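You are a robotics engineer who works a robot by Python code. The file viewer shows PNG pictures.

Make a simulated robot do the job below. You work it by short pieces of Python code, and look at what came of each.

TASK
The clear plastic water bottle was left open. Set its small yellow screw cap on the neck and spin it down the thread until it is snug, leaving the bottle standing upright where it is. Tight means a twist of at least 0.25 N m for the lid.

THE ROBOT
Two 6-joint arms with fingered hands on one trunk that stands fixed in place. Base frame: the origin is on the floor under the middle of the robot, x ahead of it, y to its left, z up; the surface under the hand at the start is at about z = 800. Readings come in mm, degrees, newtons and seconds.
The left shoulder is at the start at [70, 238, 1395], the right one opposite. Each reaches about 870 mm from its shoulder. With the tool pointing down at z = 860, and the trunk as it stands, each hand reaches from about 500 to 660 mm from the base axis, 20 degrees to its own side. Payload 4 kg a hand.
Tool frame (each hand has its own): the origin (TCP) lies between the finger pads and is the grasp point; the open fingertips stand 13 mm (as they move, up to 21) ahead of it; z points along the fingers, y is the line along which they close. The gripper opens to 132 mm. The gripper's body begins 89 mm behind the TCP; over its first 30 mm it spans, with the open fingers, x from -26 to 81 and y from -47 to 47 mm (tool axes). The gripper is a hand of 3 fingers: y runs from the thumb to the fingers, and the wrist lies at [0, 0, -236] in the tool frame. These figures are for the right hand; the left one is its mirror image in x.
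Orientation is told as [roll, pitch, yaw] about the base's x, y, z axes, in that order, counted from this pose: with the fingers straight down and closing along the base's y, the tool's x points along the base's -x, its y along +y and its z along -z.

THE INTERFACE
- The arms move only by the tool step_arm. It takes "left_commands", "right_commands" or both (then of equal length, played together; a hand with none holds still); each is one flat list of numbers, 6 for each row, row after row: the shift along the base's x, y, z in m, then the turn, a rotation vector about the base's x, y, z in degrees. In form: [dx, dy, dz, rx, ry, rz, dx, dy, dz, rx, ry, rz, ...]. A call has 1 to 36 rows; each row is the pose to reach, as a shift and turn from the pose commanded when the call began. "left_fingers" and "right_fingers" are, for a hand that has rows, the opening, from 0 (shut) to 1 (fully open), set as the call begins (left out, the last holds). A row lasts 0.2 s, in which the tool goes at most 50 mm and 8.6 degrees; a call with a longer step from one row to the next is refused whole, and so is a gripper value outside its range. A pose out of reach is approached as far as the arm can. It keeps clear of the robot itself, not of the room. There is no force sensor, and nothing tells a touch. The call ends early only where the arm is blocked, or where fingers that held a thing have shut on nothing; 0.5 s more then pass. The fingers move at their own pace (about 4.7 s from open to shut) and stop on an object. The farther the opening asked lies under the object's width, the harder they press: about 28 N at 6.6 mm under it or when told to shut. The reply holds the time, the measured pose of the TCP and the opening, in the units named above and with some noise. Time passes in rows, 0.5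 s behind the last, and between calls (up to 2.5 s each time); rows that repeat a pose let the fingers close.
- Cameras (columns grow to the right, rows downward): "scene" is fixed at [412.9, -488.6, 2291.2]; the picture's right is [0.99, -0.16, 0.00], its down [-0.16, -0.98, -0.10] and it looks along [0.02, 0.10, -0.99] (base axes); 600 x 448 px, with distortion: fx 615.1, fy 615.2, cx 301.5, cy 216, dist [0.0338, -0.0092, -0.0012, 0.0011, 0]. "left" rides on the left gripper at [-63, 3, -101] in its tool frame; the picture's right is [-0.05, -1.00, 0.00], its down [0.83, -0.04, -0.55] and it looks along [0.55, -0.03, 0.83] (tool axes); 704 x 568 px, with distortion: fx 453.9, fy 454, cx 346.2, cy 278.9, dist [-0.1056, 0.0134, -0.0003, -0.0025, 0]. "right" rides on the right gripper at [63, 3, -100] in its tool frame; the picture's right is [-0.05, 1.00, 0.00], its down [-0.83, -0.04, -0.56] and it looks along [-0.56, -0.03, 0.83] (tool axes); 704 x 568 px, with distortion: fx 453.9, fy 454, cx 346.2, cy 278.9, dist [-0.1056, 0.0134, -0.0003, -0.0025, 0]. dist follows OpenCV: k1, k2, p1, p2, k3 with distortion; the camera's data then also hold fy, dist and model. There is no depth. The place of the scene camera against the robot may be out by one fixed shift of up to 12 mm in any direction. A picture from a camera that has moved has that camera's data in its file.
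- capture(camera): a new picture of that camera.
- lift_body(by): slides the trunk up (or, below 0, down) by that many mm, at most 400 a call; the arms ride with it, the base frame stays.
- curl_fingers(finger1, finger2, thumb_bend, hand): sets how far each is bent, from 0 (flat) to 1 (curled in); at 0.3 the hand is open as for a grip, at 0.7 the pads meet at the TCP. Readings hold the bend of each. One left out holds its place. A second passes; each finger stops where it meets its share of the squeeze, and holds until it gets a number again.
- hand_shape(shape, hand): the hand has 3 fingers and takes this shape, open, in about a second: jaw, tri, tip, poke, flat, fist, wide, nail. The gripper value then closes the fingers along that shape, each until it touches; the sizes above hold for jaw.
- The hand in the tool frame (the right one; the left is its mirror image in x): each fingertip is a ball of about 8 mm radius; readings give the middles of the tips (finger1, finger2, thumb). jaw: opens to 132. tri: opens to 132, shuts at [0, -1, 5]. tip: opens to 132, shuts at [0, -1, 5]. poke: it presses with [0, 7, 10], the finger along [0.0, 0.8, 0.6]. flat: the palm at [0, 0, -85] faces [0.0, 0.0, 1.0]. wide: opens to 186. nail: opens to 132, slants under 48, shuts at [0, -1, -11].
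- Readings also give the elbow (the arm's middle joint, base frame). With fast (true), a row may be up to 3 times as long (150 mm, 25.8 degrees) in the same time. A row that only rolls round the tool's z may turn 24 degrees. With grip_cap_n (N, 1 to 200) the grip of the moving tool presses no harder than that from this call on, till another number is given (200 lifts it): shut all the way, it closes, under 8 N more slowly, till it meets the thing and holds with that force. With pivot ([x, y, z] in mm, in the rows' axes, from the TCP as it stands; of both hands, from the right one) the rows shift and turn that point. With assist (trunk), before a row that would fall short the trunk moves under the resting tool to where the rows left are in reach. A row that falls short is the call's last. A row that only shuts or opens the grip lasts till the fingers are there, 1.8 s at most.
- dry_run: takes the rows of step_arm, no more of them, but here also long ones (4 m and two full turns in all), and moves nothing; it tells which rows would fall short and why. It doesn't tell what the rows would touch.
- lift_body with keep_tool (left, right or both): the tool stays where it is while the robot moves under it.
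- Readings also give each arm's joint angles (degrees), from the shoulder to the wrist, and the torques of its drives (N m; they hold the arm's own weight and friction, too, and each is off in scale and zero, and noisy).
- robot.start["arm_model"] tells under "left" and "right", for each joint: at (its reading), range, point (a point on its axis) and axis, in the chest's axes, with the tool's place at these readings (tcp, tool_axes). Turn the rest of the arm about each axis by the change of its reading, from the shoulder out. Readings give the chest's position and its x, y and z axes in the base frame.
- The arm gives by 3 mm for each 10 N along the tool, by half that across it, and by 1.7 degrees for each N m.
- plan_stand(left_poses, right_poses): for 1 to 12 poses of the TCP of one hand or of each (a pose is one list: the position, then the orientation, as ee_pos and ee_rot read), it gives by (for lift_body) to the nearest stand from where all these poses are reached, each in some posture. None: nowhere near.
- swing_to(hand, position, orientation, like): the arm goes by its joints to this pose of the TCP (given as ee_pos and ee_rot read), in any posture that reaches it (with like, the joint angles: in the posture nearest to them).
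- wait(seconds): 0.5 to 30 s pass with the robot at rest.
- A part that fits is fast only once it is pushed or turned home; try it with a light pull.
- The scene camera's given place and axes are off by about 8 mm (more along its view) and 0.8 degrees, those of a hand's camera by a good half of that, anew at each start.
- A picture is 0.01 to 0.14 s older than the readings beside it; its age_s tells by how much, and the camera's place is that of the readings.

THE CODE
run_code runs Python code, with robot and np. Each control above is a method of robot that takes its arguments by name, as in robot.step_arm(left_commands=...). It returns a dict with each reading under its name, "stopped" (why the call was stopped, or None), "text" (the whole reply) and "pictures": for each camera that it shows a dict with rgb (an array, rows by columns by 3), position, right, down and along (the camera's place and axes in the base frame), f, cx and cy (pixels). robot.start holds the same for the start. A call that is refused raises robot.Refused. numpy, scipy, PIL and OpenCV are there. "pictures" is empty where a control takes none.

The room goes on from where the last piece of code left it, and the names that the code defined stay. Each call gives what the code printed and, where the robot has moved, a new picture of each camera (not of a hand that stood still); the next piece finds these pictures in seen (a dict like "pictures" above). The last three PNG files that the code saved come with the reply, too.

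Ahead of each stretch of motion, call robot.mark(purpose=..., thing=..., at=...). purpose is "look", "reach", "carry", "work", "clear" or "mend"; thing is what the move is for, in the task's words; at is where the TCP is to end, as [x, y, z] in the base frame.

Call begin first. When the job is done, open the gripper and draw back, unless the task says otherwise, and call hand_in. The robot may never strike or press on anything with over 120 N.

Request:
begin()

```text
The code runs in /workdir/runs/start0.
t: 0.0
left_ee_pos: [411.4, 359.7, 1173.9]
left_ee_rot: [0.0, 0.1, 0.1]
left_opening: 131.9
left_shape: jaw
left_bend: [0.3, 0.3, 0.3]
left_fingertips: [[-10.8, 73.9, 4.8], [11.6, 73.8, 4.4], [0.0, -75.4, 4.3]]
left_joint angles: [-19.8, 136.2, 0.0, 122.0, -58.7, 49.7, -61.3]
left_joint torques: [8.78, 8.25, -0.45, -3.38, 0.04, 0.04, 0.05]
left_elbow: [177.6, 459.4, 1605.4]
right_ee_pos: [421.3, -487.6, 1200.8]
right_ee_rot: [-0.1, 0.2, 0.1]
right_opening: 132.0
right_shape: jaw
right_bend: [0.3, 0.3, 0.3]
right_fingertips: [[11.3, 73.9, 5.1], [-12.6, 74.1, 5.0], [-0.4, -74.9, 5.4]]
right_joint angles: [-6.4, 108.0, 0.0, 105.8, -74.4, 79.0, 105.3]
right_joint torques: [8.23, 10.58, -1.28, -0.24, 0.0, -0.09, -0.2]
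right_elbow: [110.2, -545.3, 1488.8]
trunk travel left (down, up): [-841.0, 99.0]
chest position: [3.1, -0.1, 1394.8]
chest axes: [[1.0, 0.0, -0.002], [0.0, 1.0, 0.0004], [0.002, -0.0004, 1.0]]
at 0 s; pictures: scene, right, left
```

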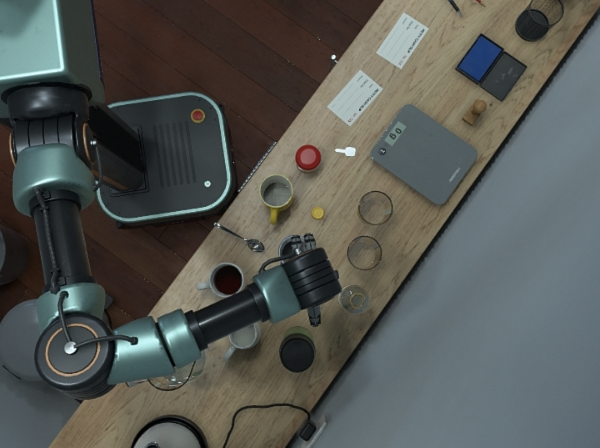

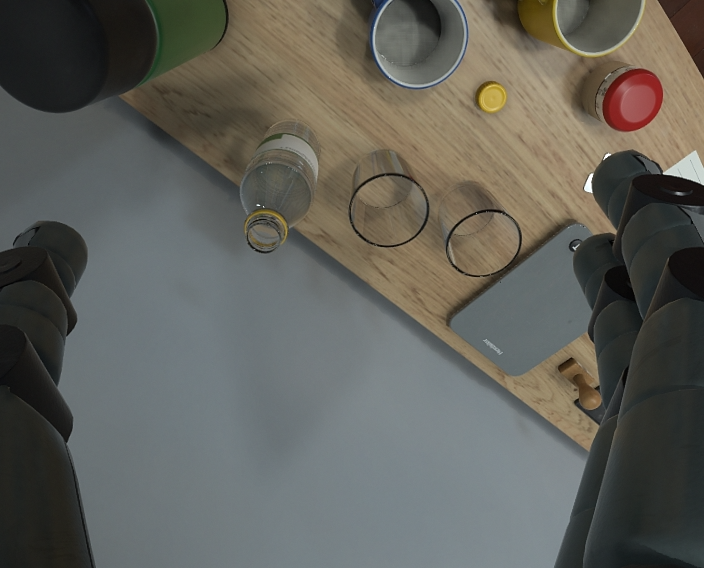

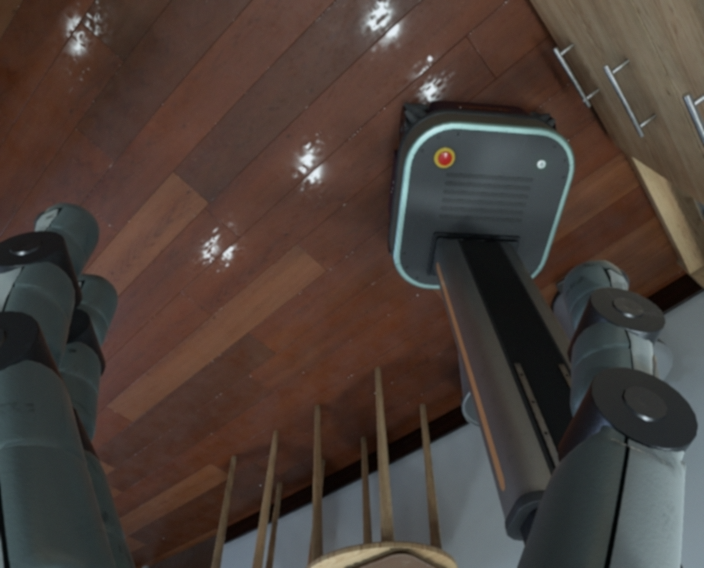

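```python
import cv2, json
from PIL import Image
S=robot.start
print(S.keys())
for k,p in S['pictures'].items():
    print(k,{a:b for a,b in p.items() if a!='rgb'})
print(json.dumps(S['arm_model']))
def crop(p,box,s,name):
    im=Image.fromarray(p['rgb']).crop(box); im=im.resize((im.width*s,im.height*s),Image.BICUBIC); im.save(name)
P0=S['pictures']
crop(P0['scene'],(230,120,430,400),4,'a.png')
crop(P0['right'],(200,60,560,300),4,'b.png')
```

```text
dict_keys(['stopped', 'text', 't', 'left_ee_pos', 'left_ee_rot', 'left_opening', 'left_shape', 'left_bend', 'left_fingertips', 'left_joint angles', 'left_joint torques', 'left_elbow', 'right_ee_pos', 'right_ee_rot', 'right_opening', 'right_shape', 'right_bend', 'right_fingertips', 'right_joint angles', 'right_joint torques', 'right_elbow', 'trunk travel left (down, up)', 'chest position', 'chest axes', 'pictures', 'arm_model'])
scene {'position': array([ 412.9, -488.6, 2291.2]), 'right': array([ 0.9869, -0.1616,  0.    ]), 'down': array([-0.1608, -0.9817, -0.1021]), 'along': array([ 0.0165,  0.1008, -0.9948]), 'f': 615.1, 'cx': 301.5, 'cy': 216.0, 'fy': 615.2, 'dist': array([ 0.0338, -0.0092, -0.0012,  0.0011,  0.    ]), 'model': 'radial', 'age_s': 0.098}
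right {'position': array([ 358.2, -485.9, 1301.9]), 'right': array([0.0514, 0.9987, 0.0016]), 'down': array([ 0.8309, -0.0436,  0.5548]), 'along': array([ 0.5541, -0.0272, -0.832 ]), 'f': 453.9, 'cx': 346.2, 'cy': 278.9, 'fy': 454.0, 'dist': array([-0.1056,  0.0134, -0.0003, -0.0025,  0.    ]), 'model': 'radial', 'age_s': 0.077}
left {'position': array([ 473.4,  364.1, 1274.4]), 'right': array([ 0.0522, -0.9987, -0.0015]), 'down': array([-0.8304, -0.0443,  0.5554]), 'along': array([-0.5547, -0.0277, -0.8316]), 'f': 453.9, 'cx': 346.2, 'cy': 278.9, 'fy': 454.0, 'dist': array([-0.1056,  0.0134, -0.0003, -0.0025,  0.    ]), 'model': 'radial', 'age_s': 0.077}
{"left": {"at": [-19.76, 136.19, 0.0, 121.97, -58.66, 49.68, -61.28], "range": [[-66.0, 170.0], [-23.0, 147.0], [0.0, 0.0], [2.0, 144.0], [-164.0, 164.0], [-115.0, 115.0], [-172.0, 172.0]], "point": [[67.3, 168.4, 0.5], [67.3, 238.2, 0.5], [90.6, 304.8, 65.8], [173.2, 460.2, 208.2], [262.0, 440.8, 155.0], [405.8, 362.1, 16.6], [406.0, 362.1, -38.4]], "axis": [[0.0, -1.0, 0.0004], [0.9418, -0.0001, -0.3363], [0.0, 0.0, 0.0], [-0.2328, 0.7214, -0.6523], [-0.6704, 0.3668, 0.645], [0.4806, 0.8769, 0.0009], [-0.0029, 0.0005, 1.0]], "slides": [false, false, false, false, false, false, false], "tcp": [406.5, 362.0, -219.7], "tool_axes": [[-1.0, 0.0001, -0.0029], [0.0001, 1.0, -0.0005], [0.0029, -0.0005, -1.0]]}, "right": {"at": [-6.35, 107.98, 0.0, 105.84, -74.36, 78.98, 105.33], "range": [[-66.0, 170.0], [-23.0, 147.0], [0.0, 0.0], [2.0, 144.0], [-164.0, 164.0], [-115.0, 115.0], [-172.0, 172.0]], "point": [[67.3, -167.3, 0.6], [67.3, -237.1, 0.7], [70.5, -328.6, 30.2], [107.8, -542.0, 95.9], [212.5, -543.1, 84.8], [415.6, -487.4, 44.4], [415.8, -487.5, -10.6]], "axis": [[0.0, -1.0, 0.0004], [-0.9941, 0.0, 0.1087], [0.0, 0.0,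 0.0], [0.1034, 0.3091, 0.9454], [0.9471, 0.2596, -0.1885], [-0.2645, 0.9644, -0.0012], [0.0029, -0.0004, -1.0]], "slides": [false, false, false, false, false, false, false], "tcp": [416.3, -487.5, -191.9], "tool_axes": [[-1.0, -0.0002, -0.0029], [-0.0002, 1.0, -0.0004], [0.0029, -0.0004, -1.0]]}}
at 0 s; pictures: a.png, b.png
```

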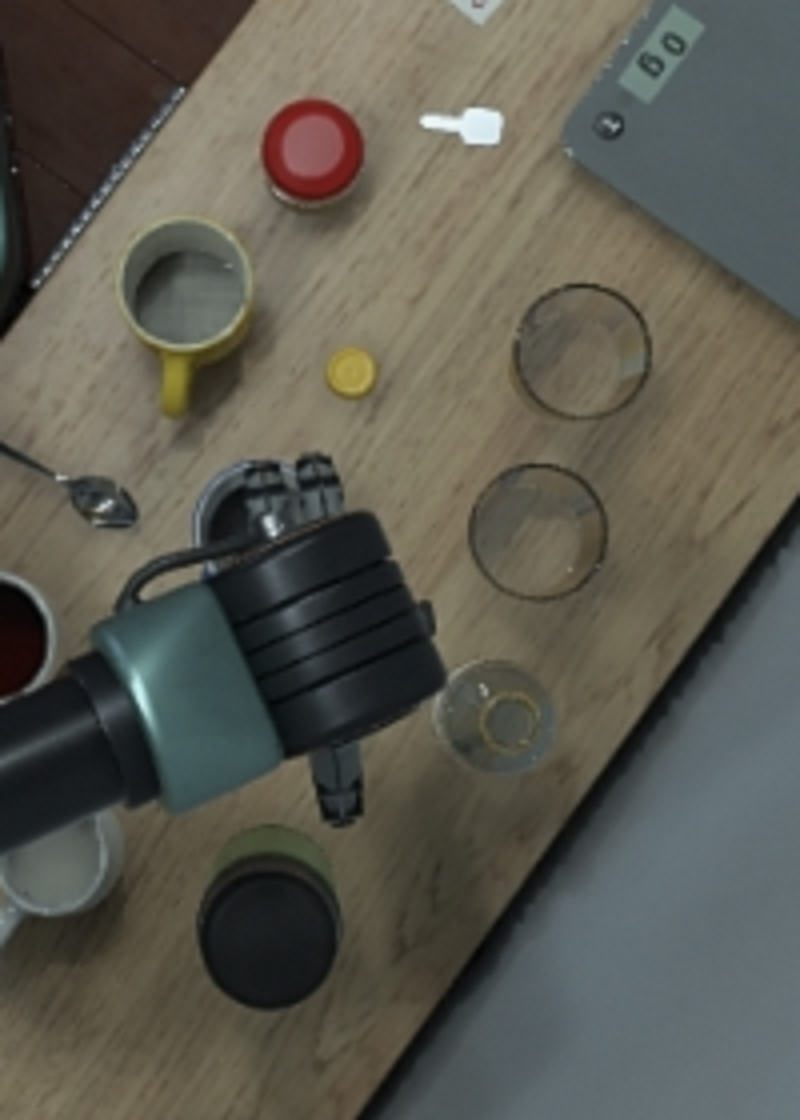

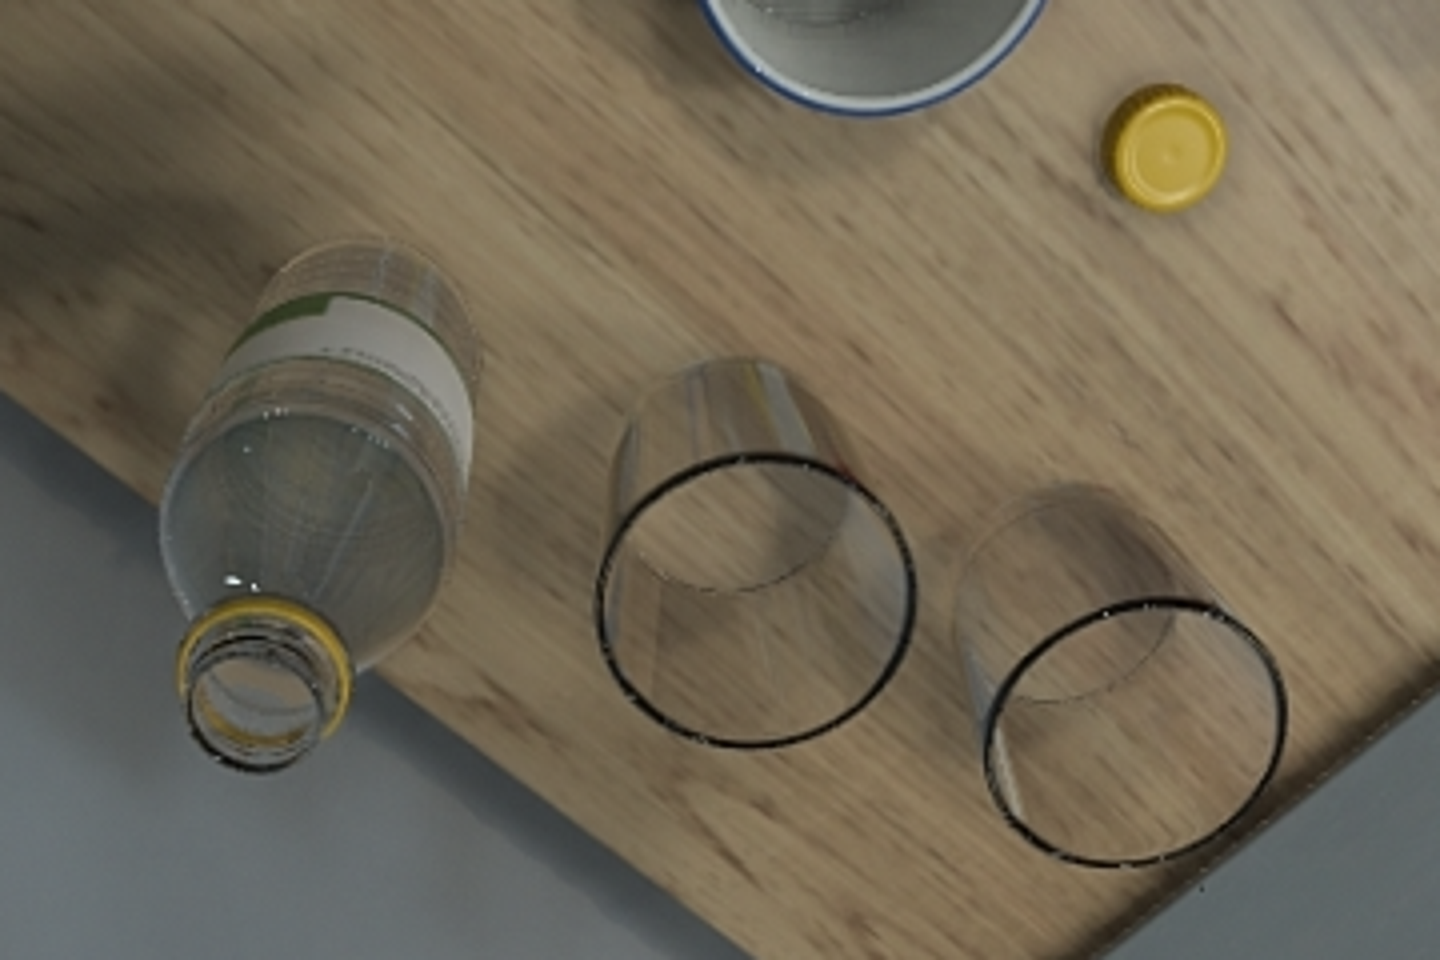

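```python
from scipy.spatial.transform import Rotation as Rot
from scipy.optimize import least_squares
np.set_printoptions(precision=2,suppress=True,linewidth=160)
def KM(p): return np.array([[p['f'],0,p['cx']],[0,p['fy'],p['cy']],[0,0,1.]])
def RM(p):
    M=np.array([p['right'],p['down'],p['along']]); u,s,vt=np.linalg.svd(M); return u@vt
def ray(p,uv):
    n=cv2.undistortPointsIter(np.array([[uv]],float),KM(p),np.array(p['dist']),None,None,(3,100,1e-9))[0,0]
    d=RM(p).T@np.array([n[0],n[1],1.]); return np.array(p['position'],float),d/np.linalg.norm(d)
def proj(p,X):
    X=np.atleast_2d(np.array(X,float)); c=(X-p['position'])@RM(p).T
    return cv2.projectPoints(c,np.zeros(3),np.zeros(3),KM(p),np.array(p['dist']))[0][:,0]
def onz(p,uv,z):
    o,d=ray(p,uv); return o+d*(z-o[2])/d[2]
def tri(*obs):
    A=np.zeros((3,3));b=np.zeros(3);rs=[ray(p,uv) for p,uv in obs]
    for o,d in rs:
        M=np.eye(3)-np.outer(d,d);A+=M;b+=M@o
    X=np.linalg.solve(A,b)
    return X,[round(float(np.linalg.norm(np.cross(X-o,d))),1) for o,d in rs]
sc,rc=P0['scene'],P0['right']
a=lambda u,v:(230+(u+.5)/4-.5,120+(v+.5)/4-.5)
b=lambda u,v:(200+(u+.5)/4-.5,60+(v+.5)/4-.5)
print('cap',tri((sc,a(352,372)),(rc,b(1170,153))))
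print('neck ring',tri((sc,a(510,722)),(rc,b(265,675))))
print('neck top',tri((sc,a(511,723)),(rc,b(256,710))))
print('glass1',tri((sc,a(538,531)),(rc,b(756,600))))
print('glass2',tri((sc,a(583,351)),(rc,b(1135,733))))
print('red',tri((sc,a(313,148)),(rc,(634,100))))
print('scale btn',tri((sc,a(608,125)),(rc,(577,245))))
for z in (800,815): print(z,onz(rc,b(1170,153),z),onz(sc,a(352,372),z))
print('bottle base',onz(rc,b(370,340),800))
print('glass base',onz(rc,b(730,475),800),onz(rc,b(1070,590),800))
crop(rc,(462,67,522,127),14,'a.png')
crop(rc,(226,180,316,270),10,'b.png')
crop(sc,(0,0,600,448),2,'c.png')
```

```text
cap (array([ 474.9 , -330.54,  780.73]), [4.9, 4.9])
neck ring (array([ 520.06, -553.79,  984.23]), [3.3, 3.3])
neck top (array([ 519.31, -553.36,  999.86]), [3.0, 3.0])
glass1 (array([ 566.5 , -450.76,  859.56]), [0.2, 0.2])
glass2 (array([ 607.7 , -349.68,  869.95]), [3.2, 3.2])
red (array([ 467.89, -200.9 ,  844.26]), [7.6, 7.6])
scale btn (array([ 652.7 , -208.29,  810.42]), [5.6, 5.6])
800 [ 467.05 -333.17  800.  ] [ 477.77 -335.72  800.  ]
815 [ 463.79 -337.73  815.  ] [ 477.11 -337.26  815.  ]
bottle base [ 508.95 -553.34  800.  ]
glass base [ 554.19 -453.23  800.  ] [ 595.5 -350.   800. ]
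at 0 s; pictures: a.png, b.png, c.png
```

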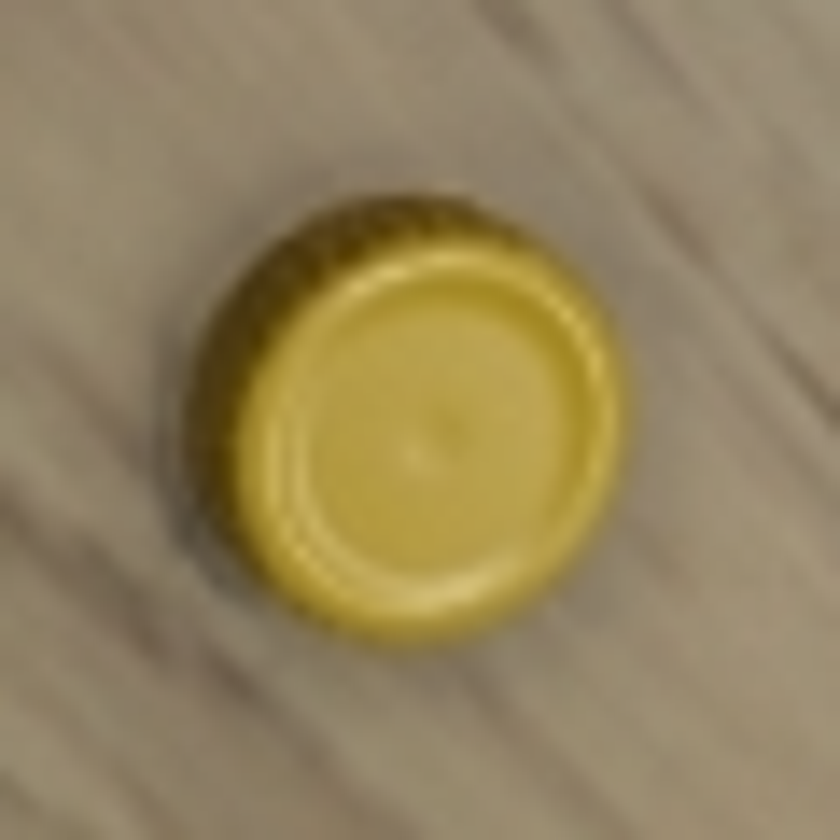

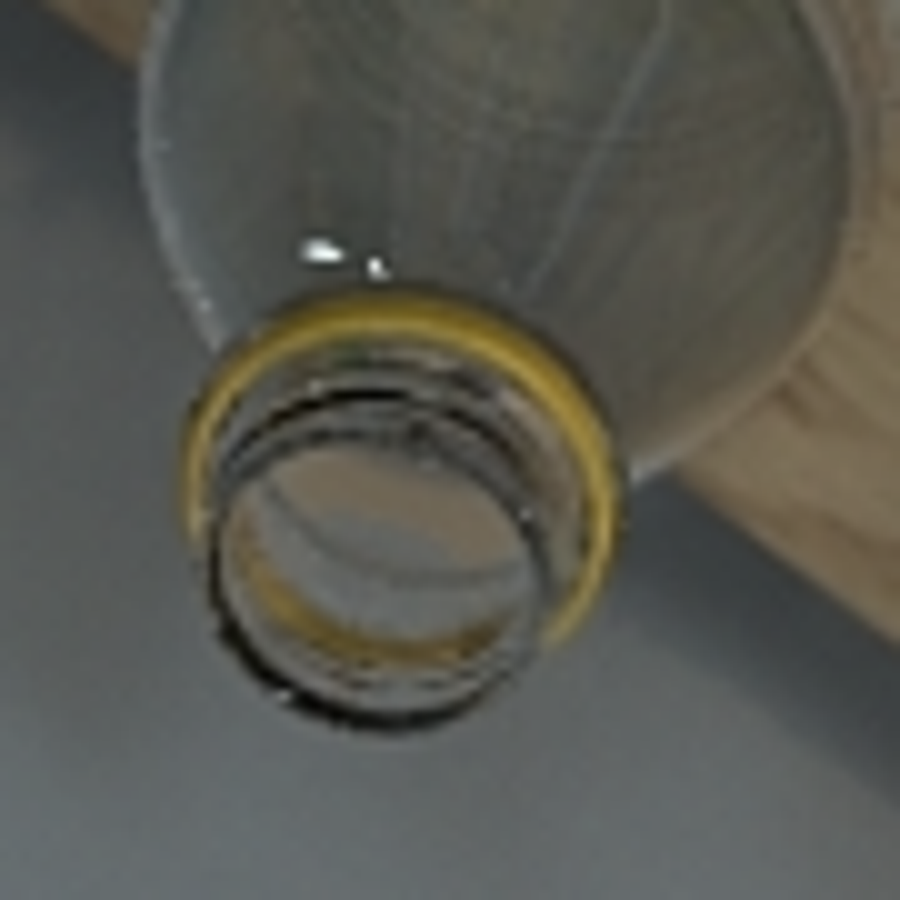

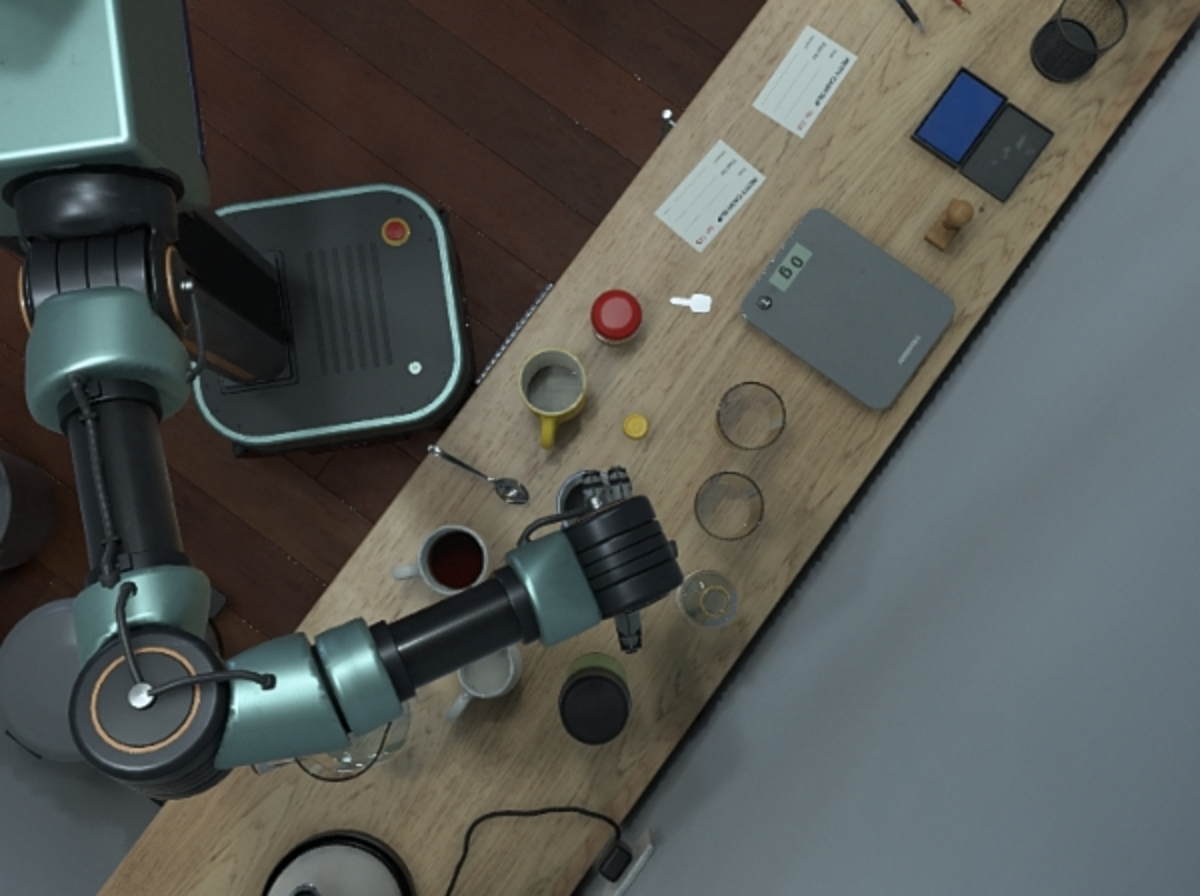

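```python
B=np.array([515,-553.])
for z in (785,800):
    for p,u1,u2 in ((rc,(121,96),(588,451)),(sc,(595,4),(292,440))):
        A1,A2=onz(p,u1,z),onz(p,u2,z); t=(A2-A1)[:2];t/=np.linalg.norm(t);n=np.array([t[1],-t[0]])
        print(z,A1,A2,n,(A1[:2]-B)@n)
for nm,uv,z in (('ymug',a(186,283),890),('ymug handle',a(175,410),870),('bluemug',a(260,525),880),('thermos',a(270,937),1030),('red',a(313,148),860),('g1',a(538,531),880),('g2',a(583,351),880),('coffee',(227,279),890),('wmug',(244,334),890)):
    print(nm,onz(sc,uv,z))
print('blue',onz(rc,(419,38),880),onz(rc,(419,88),880),onz(rc,(468,38),880))
print('thermos',tri((sc,a(270,937)),(rc,(40,45))))
for ori in ([-90,0,0],[-90,0,30],[-60,0,30]):
    try: print(robot.plan_stand(left_poses=[[515,-553,930]+ori])['text'])
    except Exception as e: print(e)
r=robot.capture(camera='right'); print(r['text'])
crop(r['pictures']['right'],(0,0,704,568),2,'a.png')
```

```text
785 [ 444.78 -740.29  785.  ] [1133.81  -47.71  785.  ] [ 0.71 -0.71] 82.31347716655235
785 [1253.84   73.8   785.  ] [ 329.4  -858.05  785.  ] [-0.71  0.7 ] -83.08299184343667
800 [ 442.27 -732.91  800.  ] [1111.31  -60.42  800.  ] [ 0.71 -0.71] 75.32575038151937
800 [1245.46   68.2   800.  ] [ 330.24 -854.38  800.  ] [-0.71  0.7 ] -81.08204365693646
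ymug [ 388.12 -278.78  890.  ]
ymug handle [ 369.76 -348.18  870.  ]
bluemug [ 407.75 -422.41  880.  ]
thermos [ 379.97 -634.71 1030.  ]
red [ 474.25 -207.01  860.  ]
g1 [ 564.34 -451.51  880.  ]
g2 [ 607.76 -353.47  880.  ]
coffee [ 246.36 -460.97  890.  ]
wmug [ 265.72 -588.49  890.  ]
blue [ 397.73 -425.24  880.  ] [ 439.11 -424.43  880.  ] [ 398.82 -383.23  880.  ]
thermos (array([ 375.05, -630.51, 1073.79]), [6.1, 6.1])
by: None
by: None
by: None
taken
at 0 s; pictures: scene, a.png
```

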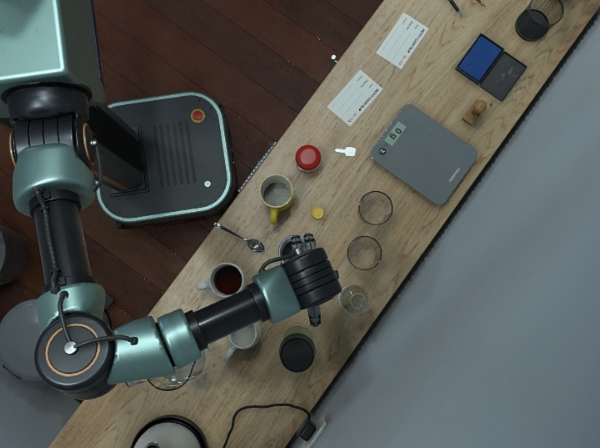

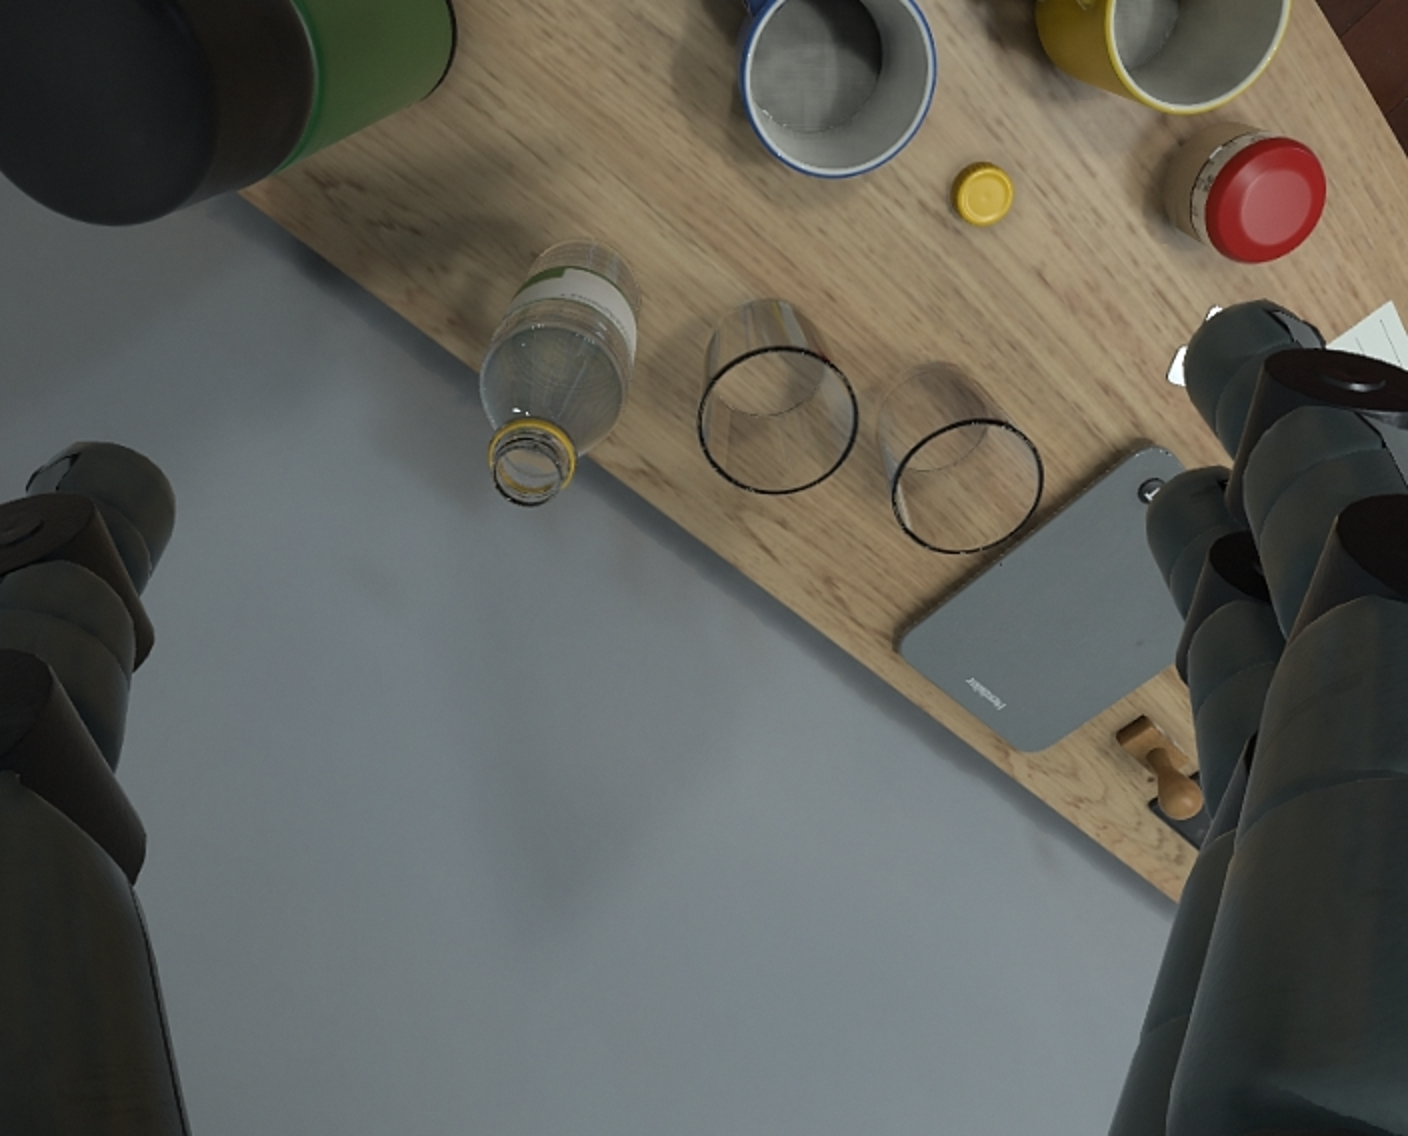

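```python
AM=S['arm_model']['right']
def fk(q,chest=None,axes=None):
    chest=np.array(S['chest position'] if chest is None else chest); A=np.array(S['chest axes'] if axes is None else axes).T
    R=np.eye(3);t=np.zeros(3);pts=[];axs=[]
    for i in range(7):
        p=np.array(AM['point'][i]);ax=np.array(AM['axis'][i],float)
        pts.append(A@(R@p+t)+chest);axs.append(A@R@ax)
        if np.linalg.norm(ax)<.5: continue
        Ri=Rot.from_rotvec(ax/np.linalg.norm(ax)*np.radians(q[i]-AM['at'][i])).as_matrix()
        t=R@(p-Ri@p)+t;R=R@Ri
    return A@(R@np.array(AM['tcp'])+t)+chest, A@R@np.array(AM['tool_axes']).T, np.array(pts),np.array(axs)
R0=np.diag([-1.,1,-1])
def Rt(rpy): return Rot.from_euler('xyz',rpy,degrees=True).as_matrix()@R0
def ik(pos,rpy,q0):
    def f(x):
        q=np.insert(x,2,0);p,R,_,_=fk(q)
        return np.r_[p-pos,200*Rot.from_matrix(R@Rt(rpy).T).as_rotvec()]
    s=least_squares(f,np.delete(q0,2));return np.insert(s.x,2,0),s.cost
q0=np.array(S['right_joint angles'])
for pos,y in (([455,-345,1020],0),([470,-332,815],0),([516,-553,1050],0),([516,-553,1015],0)):
    q,c=ik(np.array(pos),[0,0,y],q0);print(pos,q,round(c,3),fk(q)[2][3])
print(robot.dry_run(right_commands=[.034,.142,-.18,0,0,0, .049,.155,-.385,0,0,0, .049,.155,-.15,0,0,0,.095,-.066,-.15,0,0,80,.095,-.066,-.185,0,0,80])['text'])
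r=robot.capture(camera='scene');print(r.keys())
# circle fits for the rims
def fitc(p,uvs,z):
    X=np.array([onz(p,u,z)[:2] for u in uvs]);s=least_squares(lambda c:np.linalg.norm(X-c[:2],axis=1)-c[2],np.r_[X.mean(0),30]);return s.x,np.abs(s.fun).max().round(2)
h=lambda L:[((u+.5)/2-.5,(v+.5)/2-.5) for u,v in L]
for z in (870,885,900):
    print(z,fitc(rc,h([(1106,10),(1125,75),(1190,112),(1252,87),(1292,12)]),z),fitc(sc,[a(117,283),a(186,215),a(254,283),a(186,351)],z))
    print(' glass',fitc(rc,[b(596,605),b(760,451),b(918,595),b(750,750)],z),fitc(sc,[a(468,531),a(538,462),a(609,531),a(538,602)],z))
```

```text
[455, -345, 1020] [-53.78 154.71   0.   107.85 -44.01  21.3  111.12] 0.0 [ 321.97 -374.18 1542.37]
[470, -332, 815] [ -91.94  167.      0.     76.76 -177.78  -11.35  254.83] 0.0 [ 381.63 -309.35 1354.69]
[516, -553, 1050] [-60.42 136.58   0.    69.41 -27.87  46.52  70.54] 0.0 [ 287.73 -457.56 1484.15]
[516, -553, 1015] [-66.91 138.22   0.    66.45 -22.34  43.41  67.21] 0.0 [ 302.09 -450.82 1461.45]
right hand would fall short: row 1, 2, 3, 4 (row 1: joint 2 at its end (1 is at the shoulder); short by 38.0 mm and 0.0 degrees; another posture of the arm reaches the last pose; with assist the robot looks for a place from which the rows are in reach)
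right fingertips at the last pose, as now bent (base frame): [[439.0, -553.0, 1012.0], [443.0, -529.0, 1012.0], [588.0, -567.0, 1013.0]]
dict_keys(['stopped', 'text', 'taken', 'pictures'])
870 (array([ 372.45, -264.56,   42.87]), np.float64(1.31)) (array([ 387.5 , -275.63,   39.98]), np.float64(0.03))
 glass (array([ 563.71, -451.09,   42.45]), np.float64(0.37)) (array([ 565.61, -451.74,   40.48]), np.float64(0.14))
885 (array([ 371.95, -272.25,   41.38]), np.float64(1.26)) (array([ 387.77, -277.88,   39.55]), np.float64(0.03))
 glass (array([ 556.57, -452.3 ,   40.98]), np.float64(0.36)) (array([ 564.  , -452.13,   40.05]), np.float64(0.14))
900 (array([ 371.46, -279.94,   39.89]), np.float64(1.22)) (array([ 388.04, -280.13,   39.13]), np.float64(0.03))
 glass (array([ 549.43, -453.51,   39.51]), np.float64(0.35)) (array([ 562.39, -452.52,   39.63]), np.float64(0.14))
at 0 s; pictures: scene
```

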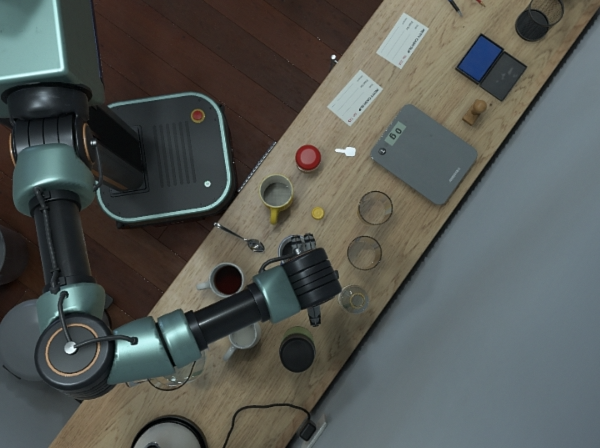

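```python
for dz in (-150,-200,-230,-260,-300,-350):
    print('trunk',dz)
    for pos,y in (([470,-332,1200+dz],0),([470,-332,805],0),([470,-332,1050],0),([516,-553,1050],0),([516,-553,1005],0)):
        q,c=ik(np.array(pos)-[0,0,dz],[0,0,y],q0);print('  ',pos,q,round(c,3),fk(q)[2][3]+[0,0,dz])
```

```text
trunk -150
   [470, -332, 1050] [-27.31 156.68   0.   110.25 -30.1   44.52 101.27] 0.0 [ 232.11 -364.15 1493.08]
   [470, -332, 805] [-66.54 161.63   0.    99.01 -28.66  15.16 100.88] 0.0 [ 361.46 -338.29 1338.89]
   [470, -332, 1050] [-27.31 156.68   0.   110.25 -30.1   44.52 101.27] 0.0 [ 232.11 -364.15 1493.08]
   [516, -553, 1050] [-38.68 134.52   0.    72.69 -38.15  64.28  76.39] 0.0 [ 234.27 -465.8  1402.01]
   [516, -553, 1005] [-43.99 134.16   0.    73.22 -37.18  58.64  75.97] 0.0 [ 247.08 -467.21 1385.13]
trunk -200
   [470, -332, 1000] [-27.31 156.68   0.   110.25 -30.1   44.52 101.27] 0.0 [ 232.11 -364.15 1443.08]
   [470, -332, 805] [-57.8  159.69   0.   104.03 -33.48  19.58 104.54] 0.0 [ 340.8  -348.52 1330.12]
   [470, -332, 1050] [-21.43 157.67   0.   108.37 -26.73  51.81  98.76] 0.0 [ 206.65 -359.02 1460.35]
   [516, -553, 1050] [-34.18 135.89   0.    70.57 -37.63  70.59  75.79] 0.0 [ 224.49 -460.38 1368.82]
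   [516, -553, 1005] [-38.16 134.61   0.    72.55 -38.17  64.91  76.37] 0.0 [ 233.08 -465.44 1353.77]
trunk -230
   [470, -332, 970] [-27.31 156.68   0.   110.25 -30.1   44.52 101.27] 0.0 [ 232.11 -364.15 1413.08]
   [470, -332, 805] [-52.64 158.64   0.   106.38 -34.79  22.78 105.38] 0.0 [ 325.92 -353.99 1322.62]
   [470, -332, 1050] [-18.44 158.56   0.   106.57 -24.64  56.27  97.2 ] 0.0 [ 193.22 -354.45 1438.84]
   [516, -553, 1050] [-32.22 137.12   0.    68.48 -36.7   74.41  74.98] 0.0 [ 221.   -455.39 1348.  ]
   [516, -553, 1005] [-35.37 135.38   0.    71.38 -37.93  68.69  76.07] 0.0 [ 226.92 -462.41 1333.97]
trunk -260
   [470, -332, 940] [-27.31 156.68   0.   110.25 -30.1   44.52 101.27] 0.0 [ 232.11 -364.15 1383.08]
   [470, -332, 805] [-47.58 157.75   0.   108.23 -35.21  26.29 105.51] 0.0 [ 309.67 -358.65 1313.27]
   [470, -332, 1050] [-15.89 159.59   0.   104.27 -22.59  60.81  95.65] 0.0 [ 181.46 -349.04 1416.03]
   [516, -553, 1050] [-30.83 138.59   0.    65.73 -35.44  78.31  73.88] 0.0 [ 219.36 -449.26 1326.36]
   [516, -553, 1005] [-33.13 136.47   0.    69.6  -37.21  72.49  75.42] 0.0 [ 222.52 -458.04 1313.5 ]
trunk -300
   [470, -332, 900] [-27.31 156.68   0.   110.25 -30.1   44.52 101.27] 0.0 [ 232.11 -364.15 1343.08]
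   [470, -332, 805] [-41.07 156.87   0.   109.9  -34.67  31.37 104.89] 0.0 [ 286.69 -363.18 1297.83]
   [470, -332, 1050] [-13.17 161.12   0.   100.43 -20.02  66.98  93.65] 0.0 [ 168.68 -340.98 1383.78]
   [516, -553, 1050] [-29.91 140.85   0.    60.88 -33.41  83.76  72.  ] 0.0 [ 220.33 -439.65 1295.79]
   [516, -553, 1005] [-31.02 138.33   0.    66.23 -35.67  77.65  74.08] 0.0 [ 219.5  -450.35 1285.03]
trunk -350
   [470, -332, 850] [-27.31 156.68   0.   110.25 -30.1   44.52 101.27] 0.0 [ 232.11 -364.15 1293.08]
   [470, -332, 805] [-33.47 156.41   0.   110.73 -32.7   38.15 103.25] 0.0 [ 257.42 -365.52 1273.82]
   [470, -332, 1050] [-10.92 163.12   0.    94.34 -17.17  74.92  91.31] 0.0 [ 157.91 -330.31 1340.81]
   [516, -553, 1050] [-30.48 143.95   0.    52.43 -30.49  91.3   68.97] 0.0 [ 227.69 -425.91 1253.42]
   [516, -553, 1005] [-29.87 141.15   0.    60.17 -33.13  84.47  71.73] 0.0 [ 220.73 -438.35 1246.8 ]
at 0 s; pictures: none, as the robot has not moved
```

```python
qd=np.array([30,30,0,90,-20,70,100.])
def wrap(q): return (q+180)%360-180
def allik(pos,rpy,n=40):
    rng=np.random.default_rng(0);lo,hi=np.array(AM['range']).T;out=[]
    for i in range(n):
        q,c=ik(np.array(pos,float),rpy,rng.uniform(lo,hi));q=wrap(q)
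        if c<.01 and not any(np.abs(q-o).max()<1 for o in out) and np.all(q[:6]>=lo[:6]) and np.all(q[:6]<=hi[:6]): out.append(q)
    return out
for dz in (0,90):
    print('trunk',dz)
    for pos in ([440,-350,1050],[470,-332,950],[470,-332,805],[516,-553,1050],[516,-553,1005]):
        for q in allik(np.array(pos)-[0,0,dz],[0,0,0],20): print('  ',pos,q,fk(q)[2][3]+[0,0,dz])
```

```text
trunk 0
   [470, -332, 950] [  12.24   18.21    0.     98.39   18.99 -110.19  -87.2 ] [ 164.15 -337.32 1103.98]
   [470, -332, 950] [  12.23   18.19    0.     98.39 -161.04  110.19   92.79] [ 164.12 -337.21 1103.93]
   [470, -332, 805] [ 10.84  12.67   0.    74.57  12.48 -85.77 -93.34] [ 158.55 -307.45 1093.67]
   [516, -553, 1050] [  32.98   43.41    0.     69.37 -142.89  107.13   75.33] [ 222.22 -457.47 1216.13]
   [516, -553, 1050] [  32.99   43.42    0.     69.35   37.12 -107.13 -104.68] [ 222.23 -457.51 1216.19]
   [516, -553, 1050] [-60.42 136.58   0.    69.41 -27.87  46.52  70.54] [ 287.73 -457.56 1484.15]
   [516, -553, 1050] [ -60.43  136.58    0.     69.37  152.15  -46.54 -109.47] [ 287.73 -457.57 1484.1 ]
   [516, -553, 1005] [  30.76   41.25    0.     65.39 -144.7   101.29   73.74] [ 219.34 -448.54 1203.4 ]
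   [516, -553, 1005] [  30.77   41.26    0.     65.37   35.31 -101.29 -106.26] [ 219.36 -448.58 1203.46]
trunk 90
   [440, -350, 1050] [   7.08   24.95    0.    104.97   26.56 -110.58  -83.3 ] [ 135.89 -372.37 1200.48]
   [440, -350, 1050] [   7.07   24.92    0.    104.98 -153.47  110.58   96.69] [ 135.86 -372.26 1200.42]
   [470, -332, 950] [  9.97  14.64   0.    85.37  14.49 -95.49 -91.16] [ 153.53 -318.21 1184.95]
   [470, -332, 805] [ 17.74   9.9    0.    48.27  10.28 -66.6  -97.15] [ 195.08 -292.25 1193.57]
   [516, -553, 1050] [  29.91   38.69    0.     59.69   32.97  -95.1  -108.45] [ 221.05 -437.56 1283.23]
   [516, -553, 1050] [  29.89   38.68    0.     59.71 -147.04   95.1    71.56] [ 221.03 -437.52 1283.17]
   [516, -553, 1005] [  30.63   35.88    0.     51.77   30.31  -88.21 -111.26] [ 228.45 -425.04 1276.95]
   [516, -553, 1005] [  30.62   35.87    0.     51.79 -149.7    88.21   68.75] [ 228.42 -424.99 1276.89]
at 0 s; pictures: none, as the robot has not moved
```

```python
nW=np.array([.7071,-.7071,0]);B3=np.array([515,-553,0.])
hp=np.array([[x,y,z] for x in(-28,28) for y in(-84,84) for z in(13,-60)]+[[85,y,z] for y in(-25,25) for z in(-89,-130)])
def sim(qa,qb,dz):
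    for s in np.linspace(0,1,13):
        q=qa+(qb-qa)*s;p,R,pts,_=fk(q);p=p+[0,0,dz];pts=pts+[0,0,dz];H=p+hp@R.T
        pa,pb=fk(qa)[0]+[0,0,dz],fk(qb)[0]+[0,0,dz];u=pb-pa;t=np.clip((p-pa)@u/(u@u),0,1)
        print(round(s,2),p.round(),'z',R[:,2],'wrist',pts[5].round(),'elb',pts[3].round(),'wallgap',round(90-((H-B3)@nW).max()),'low',round(H[:,2].min()),'off',round(np.linalg.norm(p-pa-t*u)))
for pos in ([468,-332,980],[440,-335,1030]):
    qb,_=ik(np.array(pos)-[0,0,90],[0,0,0],np.array([10,15,0,85,14,-95,-91.]));print(pos,qb)
    sim(q0,qb,90)
print(robot.plan_stand(right_poses=[[470,-332,805,0,0,0],[470,-332,1030,0,0,0],[516,-553,1060,0,0,55],[516,-553,1005,0,0,55]])['text'])
```

```text
[468, -332, 980] [   9.87   15.92    0.     90.73   15.96 -100.57  -89.78]
0.0 [ 419. -488. 1292.] z [ 0. -0. -1.] wrist [ 419. -488. 1528.] elb [ 111. -542. 1580.] wallgap 125 low 1279 off 0
0.08 [ 476. -433. 1286.] z [ 0.25  0.3  -0.92] wrist [ 416. -503. 1503.] elb [ 105. -553. 1540.] wallgap 115 low 1245 off 70
0.17 [ 533. -397. 1309.] z [ 0.5   0.49 -0.71] wrist [ 414. -514. 1476.] elb [ 101. -557. 1498.] wallgap 99 low 1256 off 141
0.25 [ 584. -391. 1346.] z [ 0.72  0.55 -0.42] wrist [ 414. -520. 1446.] elb [  99. -557. 1456.] wallgap 67 low 1295 off 198
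0.33 [ 623. -415. 1380.] z [ 0.88  0.45 -0.15] wrist [ 415. -521. 1415.] elb [  99. -550. 1414.] wallgap 23 low 1306 off 234
0.42 [ 647. -463. 1394.] z [0.97 0.22 0.04] wrist [ 417. -516. 1384.] elb [ 101. -538. 1374.] wallgap -20 low 1301 off 251
0.5 [ 656. -520. 1376.] z [ 0.99 -0.06  0.1 ] wrist [ 421. -506. 1353.] elb [ 105. -520. 1336.] wallgap -52 low 1276 off 253
0.58 [ 649. -568. 1325.] z [ 0.94 -0.33  0.01] wrist [ 426. -490. 1322.] elb [ 110. -497. 1300.] wallgap -65 low 1236 off 246
0.67 [ 631. -590. 1247.] z [ 0.84 -0.51 -0.2 ] wrist [ 433. -469. 1294.] elb [ 117. -470. 1268.] wallgap -54 low 1180 off 238
0.75 [ 601. -574. 1156.] z [ 0.68 -0.56 -0.48] wrist [ 441. -442. 1268.] elb [ 125. -439. 1240.] wallgap -21 low 1119 off 218
0.83 [ 563. -520. 1071.] z [ 0.48 -0.47 -0.74] wrist [ 450. -410. 1246.] elb [ 134. -404. 1217.] wallgap 33 low 1028 off 173
0.92 [ 518. -434. 1008.] z [ 0.25 -0.26 -0.93] wrist [ 459. -373. 1229.] elb [ 143. -365. 1199.] wallgap 107 low 973 off 99
1.0 [ 468. -332.  980.] z [-0. -0. -1.] wrist [ 468. -332. 1216.] elb [ 153. -325. 1187.] wallgap 200 low 967 off 0
[440, -335, 1030] [   6.27   20.81    0.    103.51   21.91 -108.85  -84.95]
0.0 [ 419. -488. 1292.] z [ 0. -0. -1.] wrist [ 419. -488. 1528.] elb [ 111. -542. 1580.] wallgap 125 low 1279 off 0
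0.08 [ 475. -425. 1285.] z [ 0.25  0.31 -0.92] wrist [ 415. -497. 1502.] elb [ 106. -552. 1542.] wallgap 122 low 1244 off 74
0.17 [ 529. -381. 1310.] z [ 0.49  0.51 -0.7 ] wrist [ 413. -502. 1476.] elb [ 102. -557. 1502.] wallgap 113 low 1256 off 148
0.25 [ 578. -367. 1351.] z [ 0.71  0.58 -0.41] wrist [ 411. -503. 1448.] elb [  99. -557. 1462.] wallgap 88 low 1298 off 207
0.33 [ 616. -387. 1389.] z [ 0.87  0.48 -0.13] wrist [ 410. -500. 1421.] elb [  98. -552. 1423.] wallgap 48 low 1314 off 242
0.42 [ 639. -432. 1408.] z [0.97 0.26 0.06] wrist [ 411. -492. 1394.] elb [  98. -541. 1384.] wallgap 6 low 1312 off 255
0.5 [ 648. -487. 1394.] z [ 0.99 -0.03  0.11] wrist [ 413. -480. 1368.] elb [ 100. -526. 1347.] wallgap -26 low 1292 off 251
0.58 [ 641. -535. 1347.] z [ 0.95 -0.3   0.01] wrist [ 416. -465. 1344.] elb [ 103. -506. 1312.] wallgap -39 low 1257 off 234
0.67 [ 621. -558. 1274.] z [ 0.85 -0.48 -0.21] wrist [ 419. -445. 1322.] elb [ 108. -482. 1280.] wallgap -28 low 1206 off 215
0.75 [ 589. -546. 1188.] z [ 0.7  -0.53 -0.49] wrist [ 424. -422. 1303.] elb [ 113. -454. 1251.] wallgap 6 low 1157 off 194
0.83 [ 547. -498. 1110.] z [ 0.5  -0.43 -0.75] wrist [ 429. -396. 1287.] elb [ 119. -423. 1227.] wallgap 59 low 1071 off 154
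0.92 [ 496. -423. 1054.] z [ 0.26 -0.24 -0.94] wrist [ 434. -367. 1275.] elb [ 126. -388. 1206.] wallgap 131 low 1020 off 88
1.0 [ 440. -335. 1030.] z [-0. -0. -1.] wrist [ 440. -335. 1266.] elb [ 133. -351. 1191.] wallgap 218 low 1017 off 0
by: None
at 0 s; pictures: scene
```

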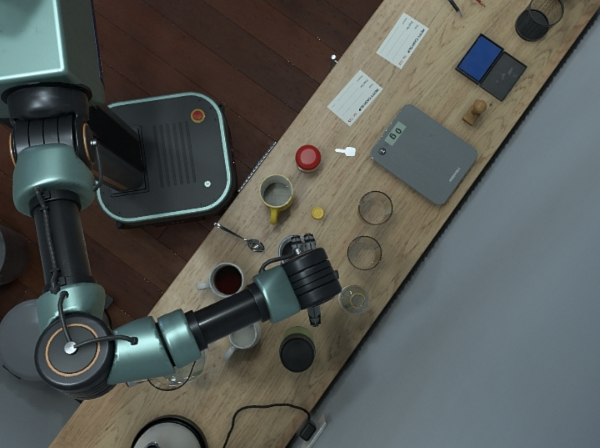

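```python
qA=np.array([12,18,0,98,-161,110,93.])
for pos in ([468,-332,950],[465,-345,965],):
    qb,_=ik(np.array(pos),[0,0,0],qA);print(pos,qb)
    sim(q0,qb,0)
for z in (880,900,920,940,960,980):
    print(z,ik(np.array([470,-331,z]),[0,0,0],qA)[0],robot.plan_stand(right_poses=[[470,-331,z,0,0,0]])['text'])
print(robot.plan_stand(right_poses=[[470,-331,808,0,0,0]])['text'])
print(robot.plan_stand(right_poses=[[516,-553,1050,0,0,80],[516,-553,1005,0,0,-95]])['text'])
```

```text
[468, -332, 950] [  11.87   18.34    0.     98.84 -160.84  110.24   92.96]
0.0 [ 419. -488. 1202.] z [ 0. -0. -1.] wrist [ 419. -488. 1438.] elb [ 111. -542. 1490.] wallgap 125 low 1189 off 0
0.08 [ 420. -500. 1178.] z [ 0.02 -0.   -1.  ] wrist [ 415. -499. 1415.] elb [ 105. -552. 1451.] wallgap 115 low 1165 off 23
0.17 [ 421. -508. 1153.] z [ 0.03 -0.01 -1.  ] wrist [ 413. -507. 1390.] elb [ 101. -557. 1411.] wallgap 107 low 1139 off 43
0.25 [ 424. -512. 1127.] z [ 0.05 -0.01 -1.  ] wrist [ 413. -509. 1363.] elb [ 100. -557. 1370.] wallgap 103 low 1112 off 60
0.33 [ 427. -511. 1101.] z [ 0.06 -0.01 -1.  ] wrist [ 414. -507. 1336.] elb [ 100. -551. 1329.] wallgap 101 low 1085 off 73
0.42 [ 432. -505. 1074.] z [ 0.06 -0.02 -1.  ] wrist [ 416. -501. 1310.] elb [ 103. -540. 1290.] wallgap 102 low 1058 off 82
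0.5 [ 436. -494. 1049.] z [ 0.07 -0.02 -1.  ] wrist [ 421. -489. 1284.] elb [ 107. -523. 1252.] wallgap 106 low 1032 off 86
0.58 [ 442. -478. 1025.] z [ 0.07 -0.02 -1.  ] wrist [ 426. -473. 1260.] elb [ 114. -502. 1217.] wallgap 114 low 1008 off 85
0.67 [ 448. -457. 1003.] z [ 0.06 -0.02 -1.  ] wrist [ 433. -452. 1239.] elb [ 122. -476. 1186.] wallgap 125 low 986 off 79
0.75 [ 453. -432.  984.] z [ 0.05 -0.02 -1.  ] wrist [ 441. -428. 1220.] elb [ 131. -446. 1158.] wallgap 139 low 968 off 67
0.83 [ 459. -402.  968.] z [ 0.04 -0.01 -1.  ] wrist [ 450. -399. 1204.] elb [ 141. -413. 1135.] wallgap 156 low 953 off 50
0.92 [ 464. -369.  957.] z [ 0.02 -0.01 -1.  ] wrist [ 459. -367. 1193.] elb [ 152. -377. 1117.] wallgap 177 low 943 off 28
1.0 [ 468. -332.  950.] z [-0. -0. -1.] wrist [ 468. -332. 1186.] elb [ 162. -338. 1104.] wallgap 200 low 937 off 0
[465, -345, 965] [  12.04   21.64    0.    100.47 -157.16  111.73   94.14]
0.0 [ 419. -488. 1202.] z [ 0. -0. -1.] wrist [ 419. -488. 1438.] elb [ 111. -542. 1490.] wallgap 125 low 1189 off 0
0.08 [ 419. -499. 1180.] z [ 0.01 -0.   -1.  ] wrist [ 415. -498. 1416.] elb [ 105. -552. 1453.] wallgap 116 low 1166 off 21
0.17 [ 420. -507. 1156.] z [ 0.03 -0.01 -1.  ] wrist [ 413. -505. 1392.] elb [ 101. -557. 1414.] wallgap 110 low 1142 off 40
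0.25 [ 422. -510. 1131.] z [ 0.04 -0.01 -1.  ] wrist [ 412. -507. 1368.] elb [ 100. -557. 1374.] wallgap 106 low 1116 off 55
0.33 [ 425. -509. 1107.] z [ 0.05 -0.01 -1.  ] wrist [ 413. -505. 1343.] elb [ 100. -552. 1335.] wallgap 104 low 1091 off 67
0.42 [ 428. -503. 1082.] z [ 0.05 -0.02 -1.  ] wrist [ 416. -499. 1318.] elb [ 103. -542. 1297.] wallgap 105 low 1066 off 75
0.5 [ 433. -493. 1058.] z [ 0.06 -0.02 -1.  ] wrist [ 420. -489. 1294.] elb [ 107. -527. 1260.] wallgap 109 low 1042 off 79
0.58 [ 438. -479. 1036.] z [ 0.06 -0.02 -1.  ] wrist [ 425. -474. 1272.] elb [ 113. -508. 1226.] wallgap 116 low 1019 off 78
0.67 [ 444. -460. 1015.] z [ 0.05 -0.02 -1.  ] wrist [ 432. -455. 1251.] elb [ 121. -484. 1195.] wallgap 125 low 999 off 72
0.75 [ 450. -437.  998.] z [ 0.04 -0.02 -1.  ] wrist [ 439. -432. 1234.] elb [ 130. -457. 1167.] wallgap 138 low 982 off 62
0.83 [ 455. -410.  983.] z [ 0.03 -0.01 -1.  ] wrist [ 447. -406. 1219.] elb [ 140. -426. 1144.] wallgap 154 low 968 off 46
0.92 [ 460. -379.  972.] z [ 0.02 -0.01 -1.  ] wrist [ 456. -377. 1208.] elb [ 151. -392. 1125.] wallgap 172 low 958 off 25
1.0 [ 465. -345.  965.] z [-0. -0. -1.] wrist [ 465. -345. 1201.] elb [ 162. -355. 1110.] wallgap 193 low 952 off 0
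880 [  10.09   15.24    0.     88.77 -164.81   98.9    89.68] by: 0.0
900 [  10.44   16.02    0.     91.84 -163.88  102.2    90.53] by: 0.0
920 [  11.     16.81    0.     94.66 -162.87  105.46   91.4 ] by: 0.0
940 [  11.77   17.61    0.     97.24 -161.79  108.66   92.31] by: 0.0
960 [  12.75   18.4     0.     99.59 -160.63  111.83   93.25] by: 0.0
980 [  13.93   19.18    0.    101.72 -159.41  114.95   94.23] by: 0.0
by: -100.0
by: -100.0
at 0 s; pictures: scene
```

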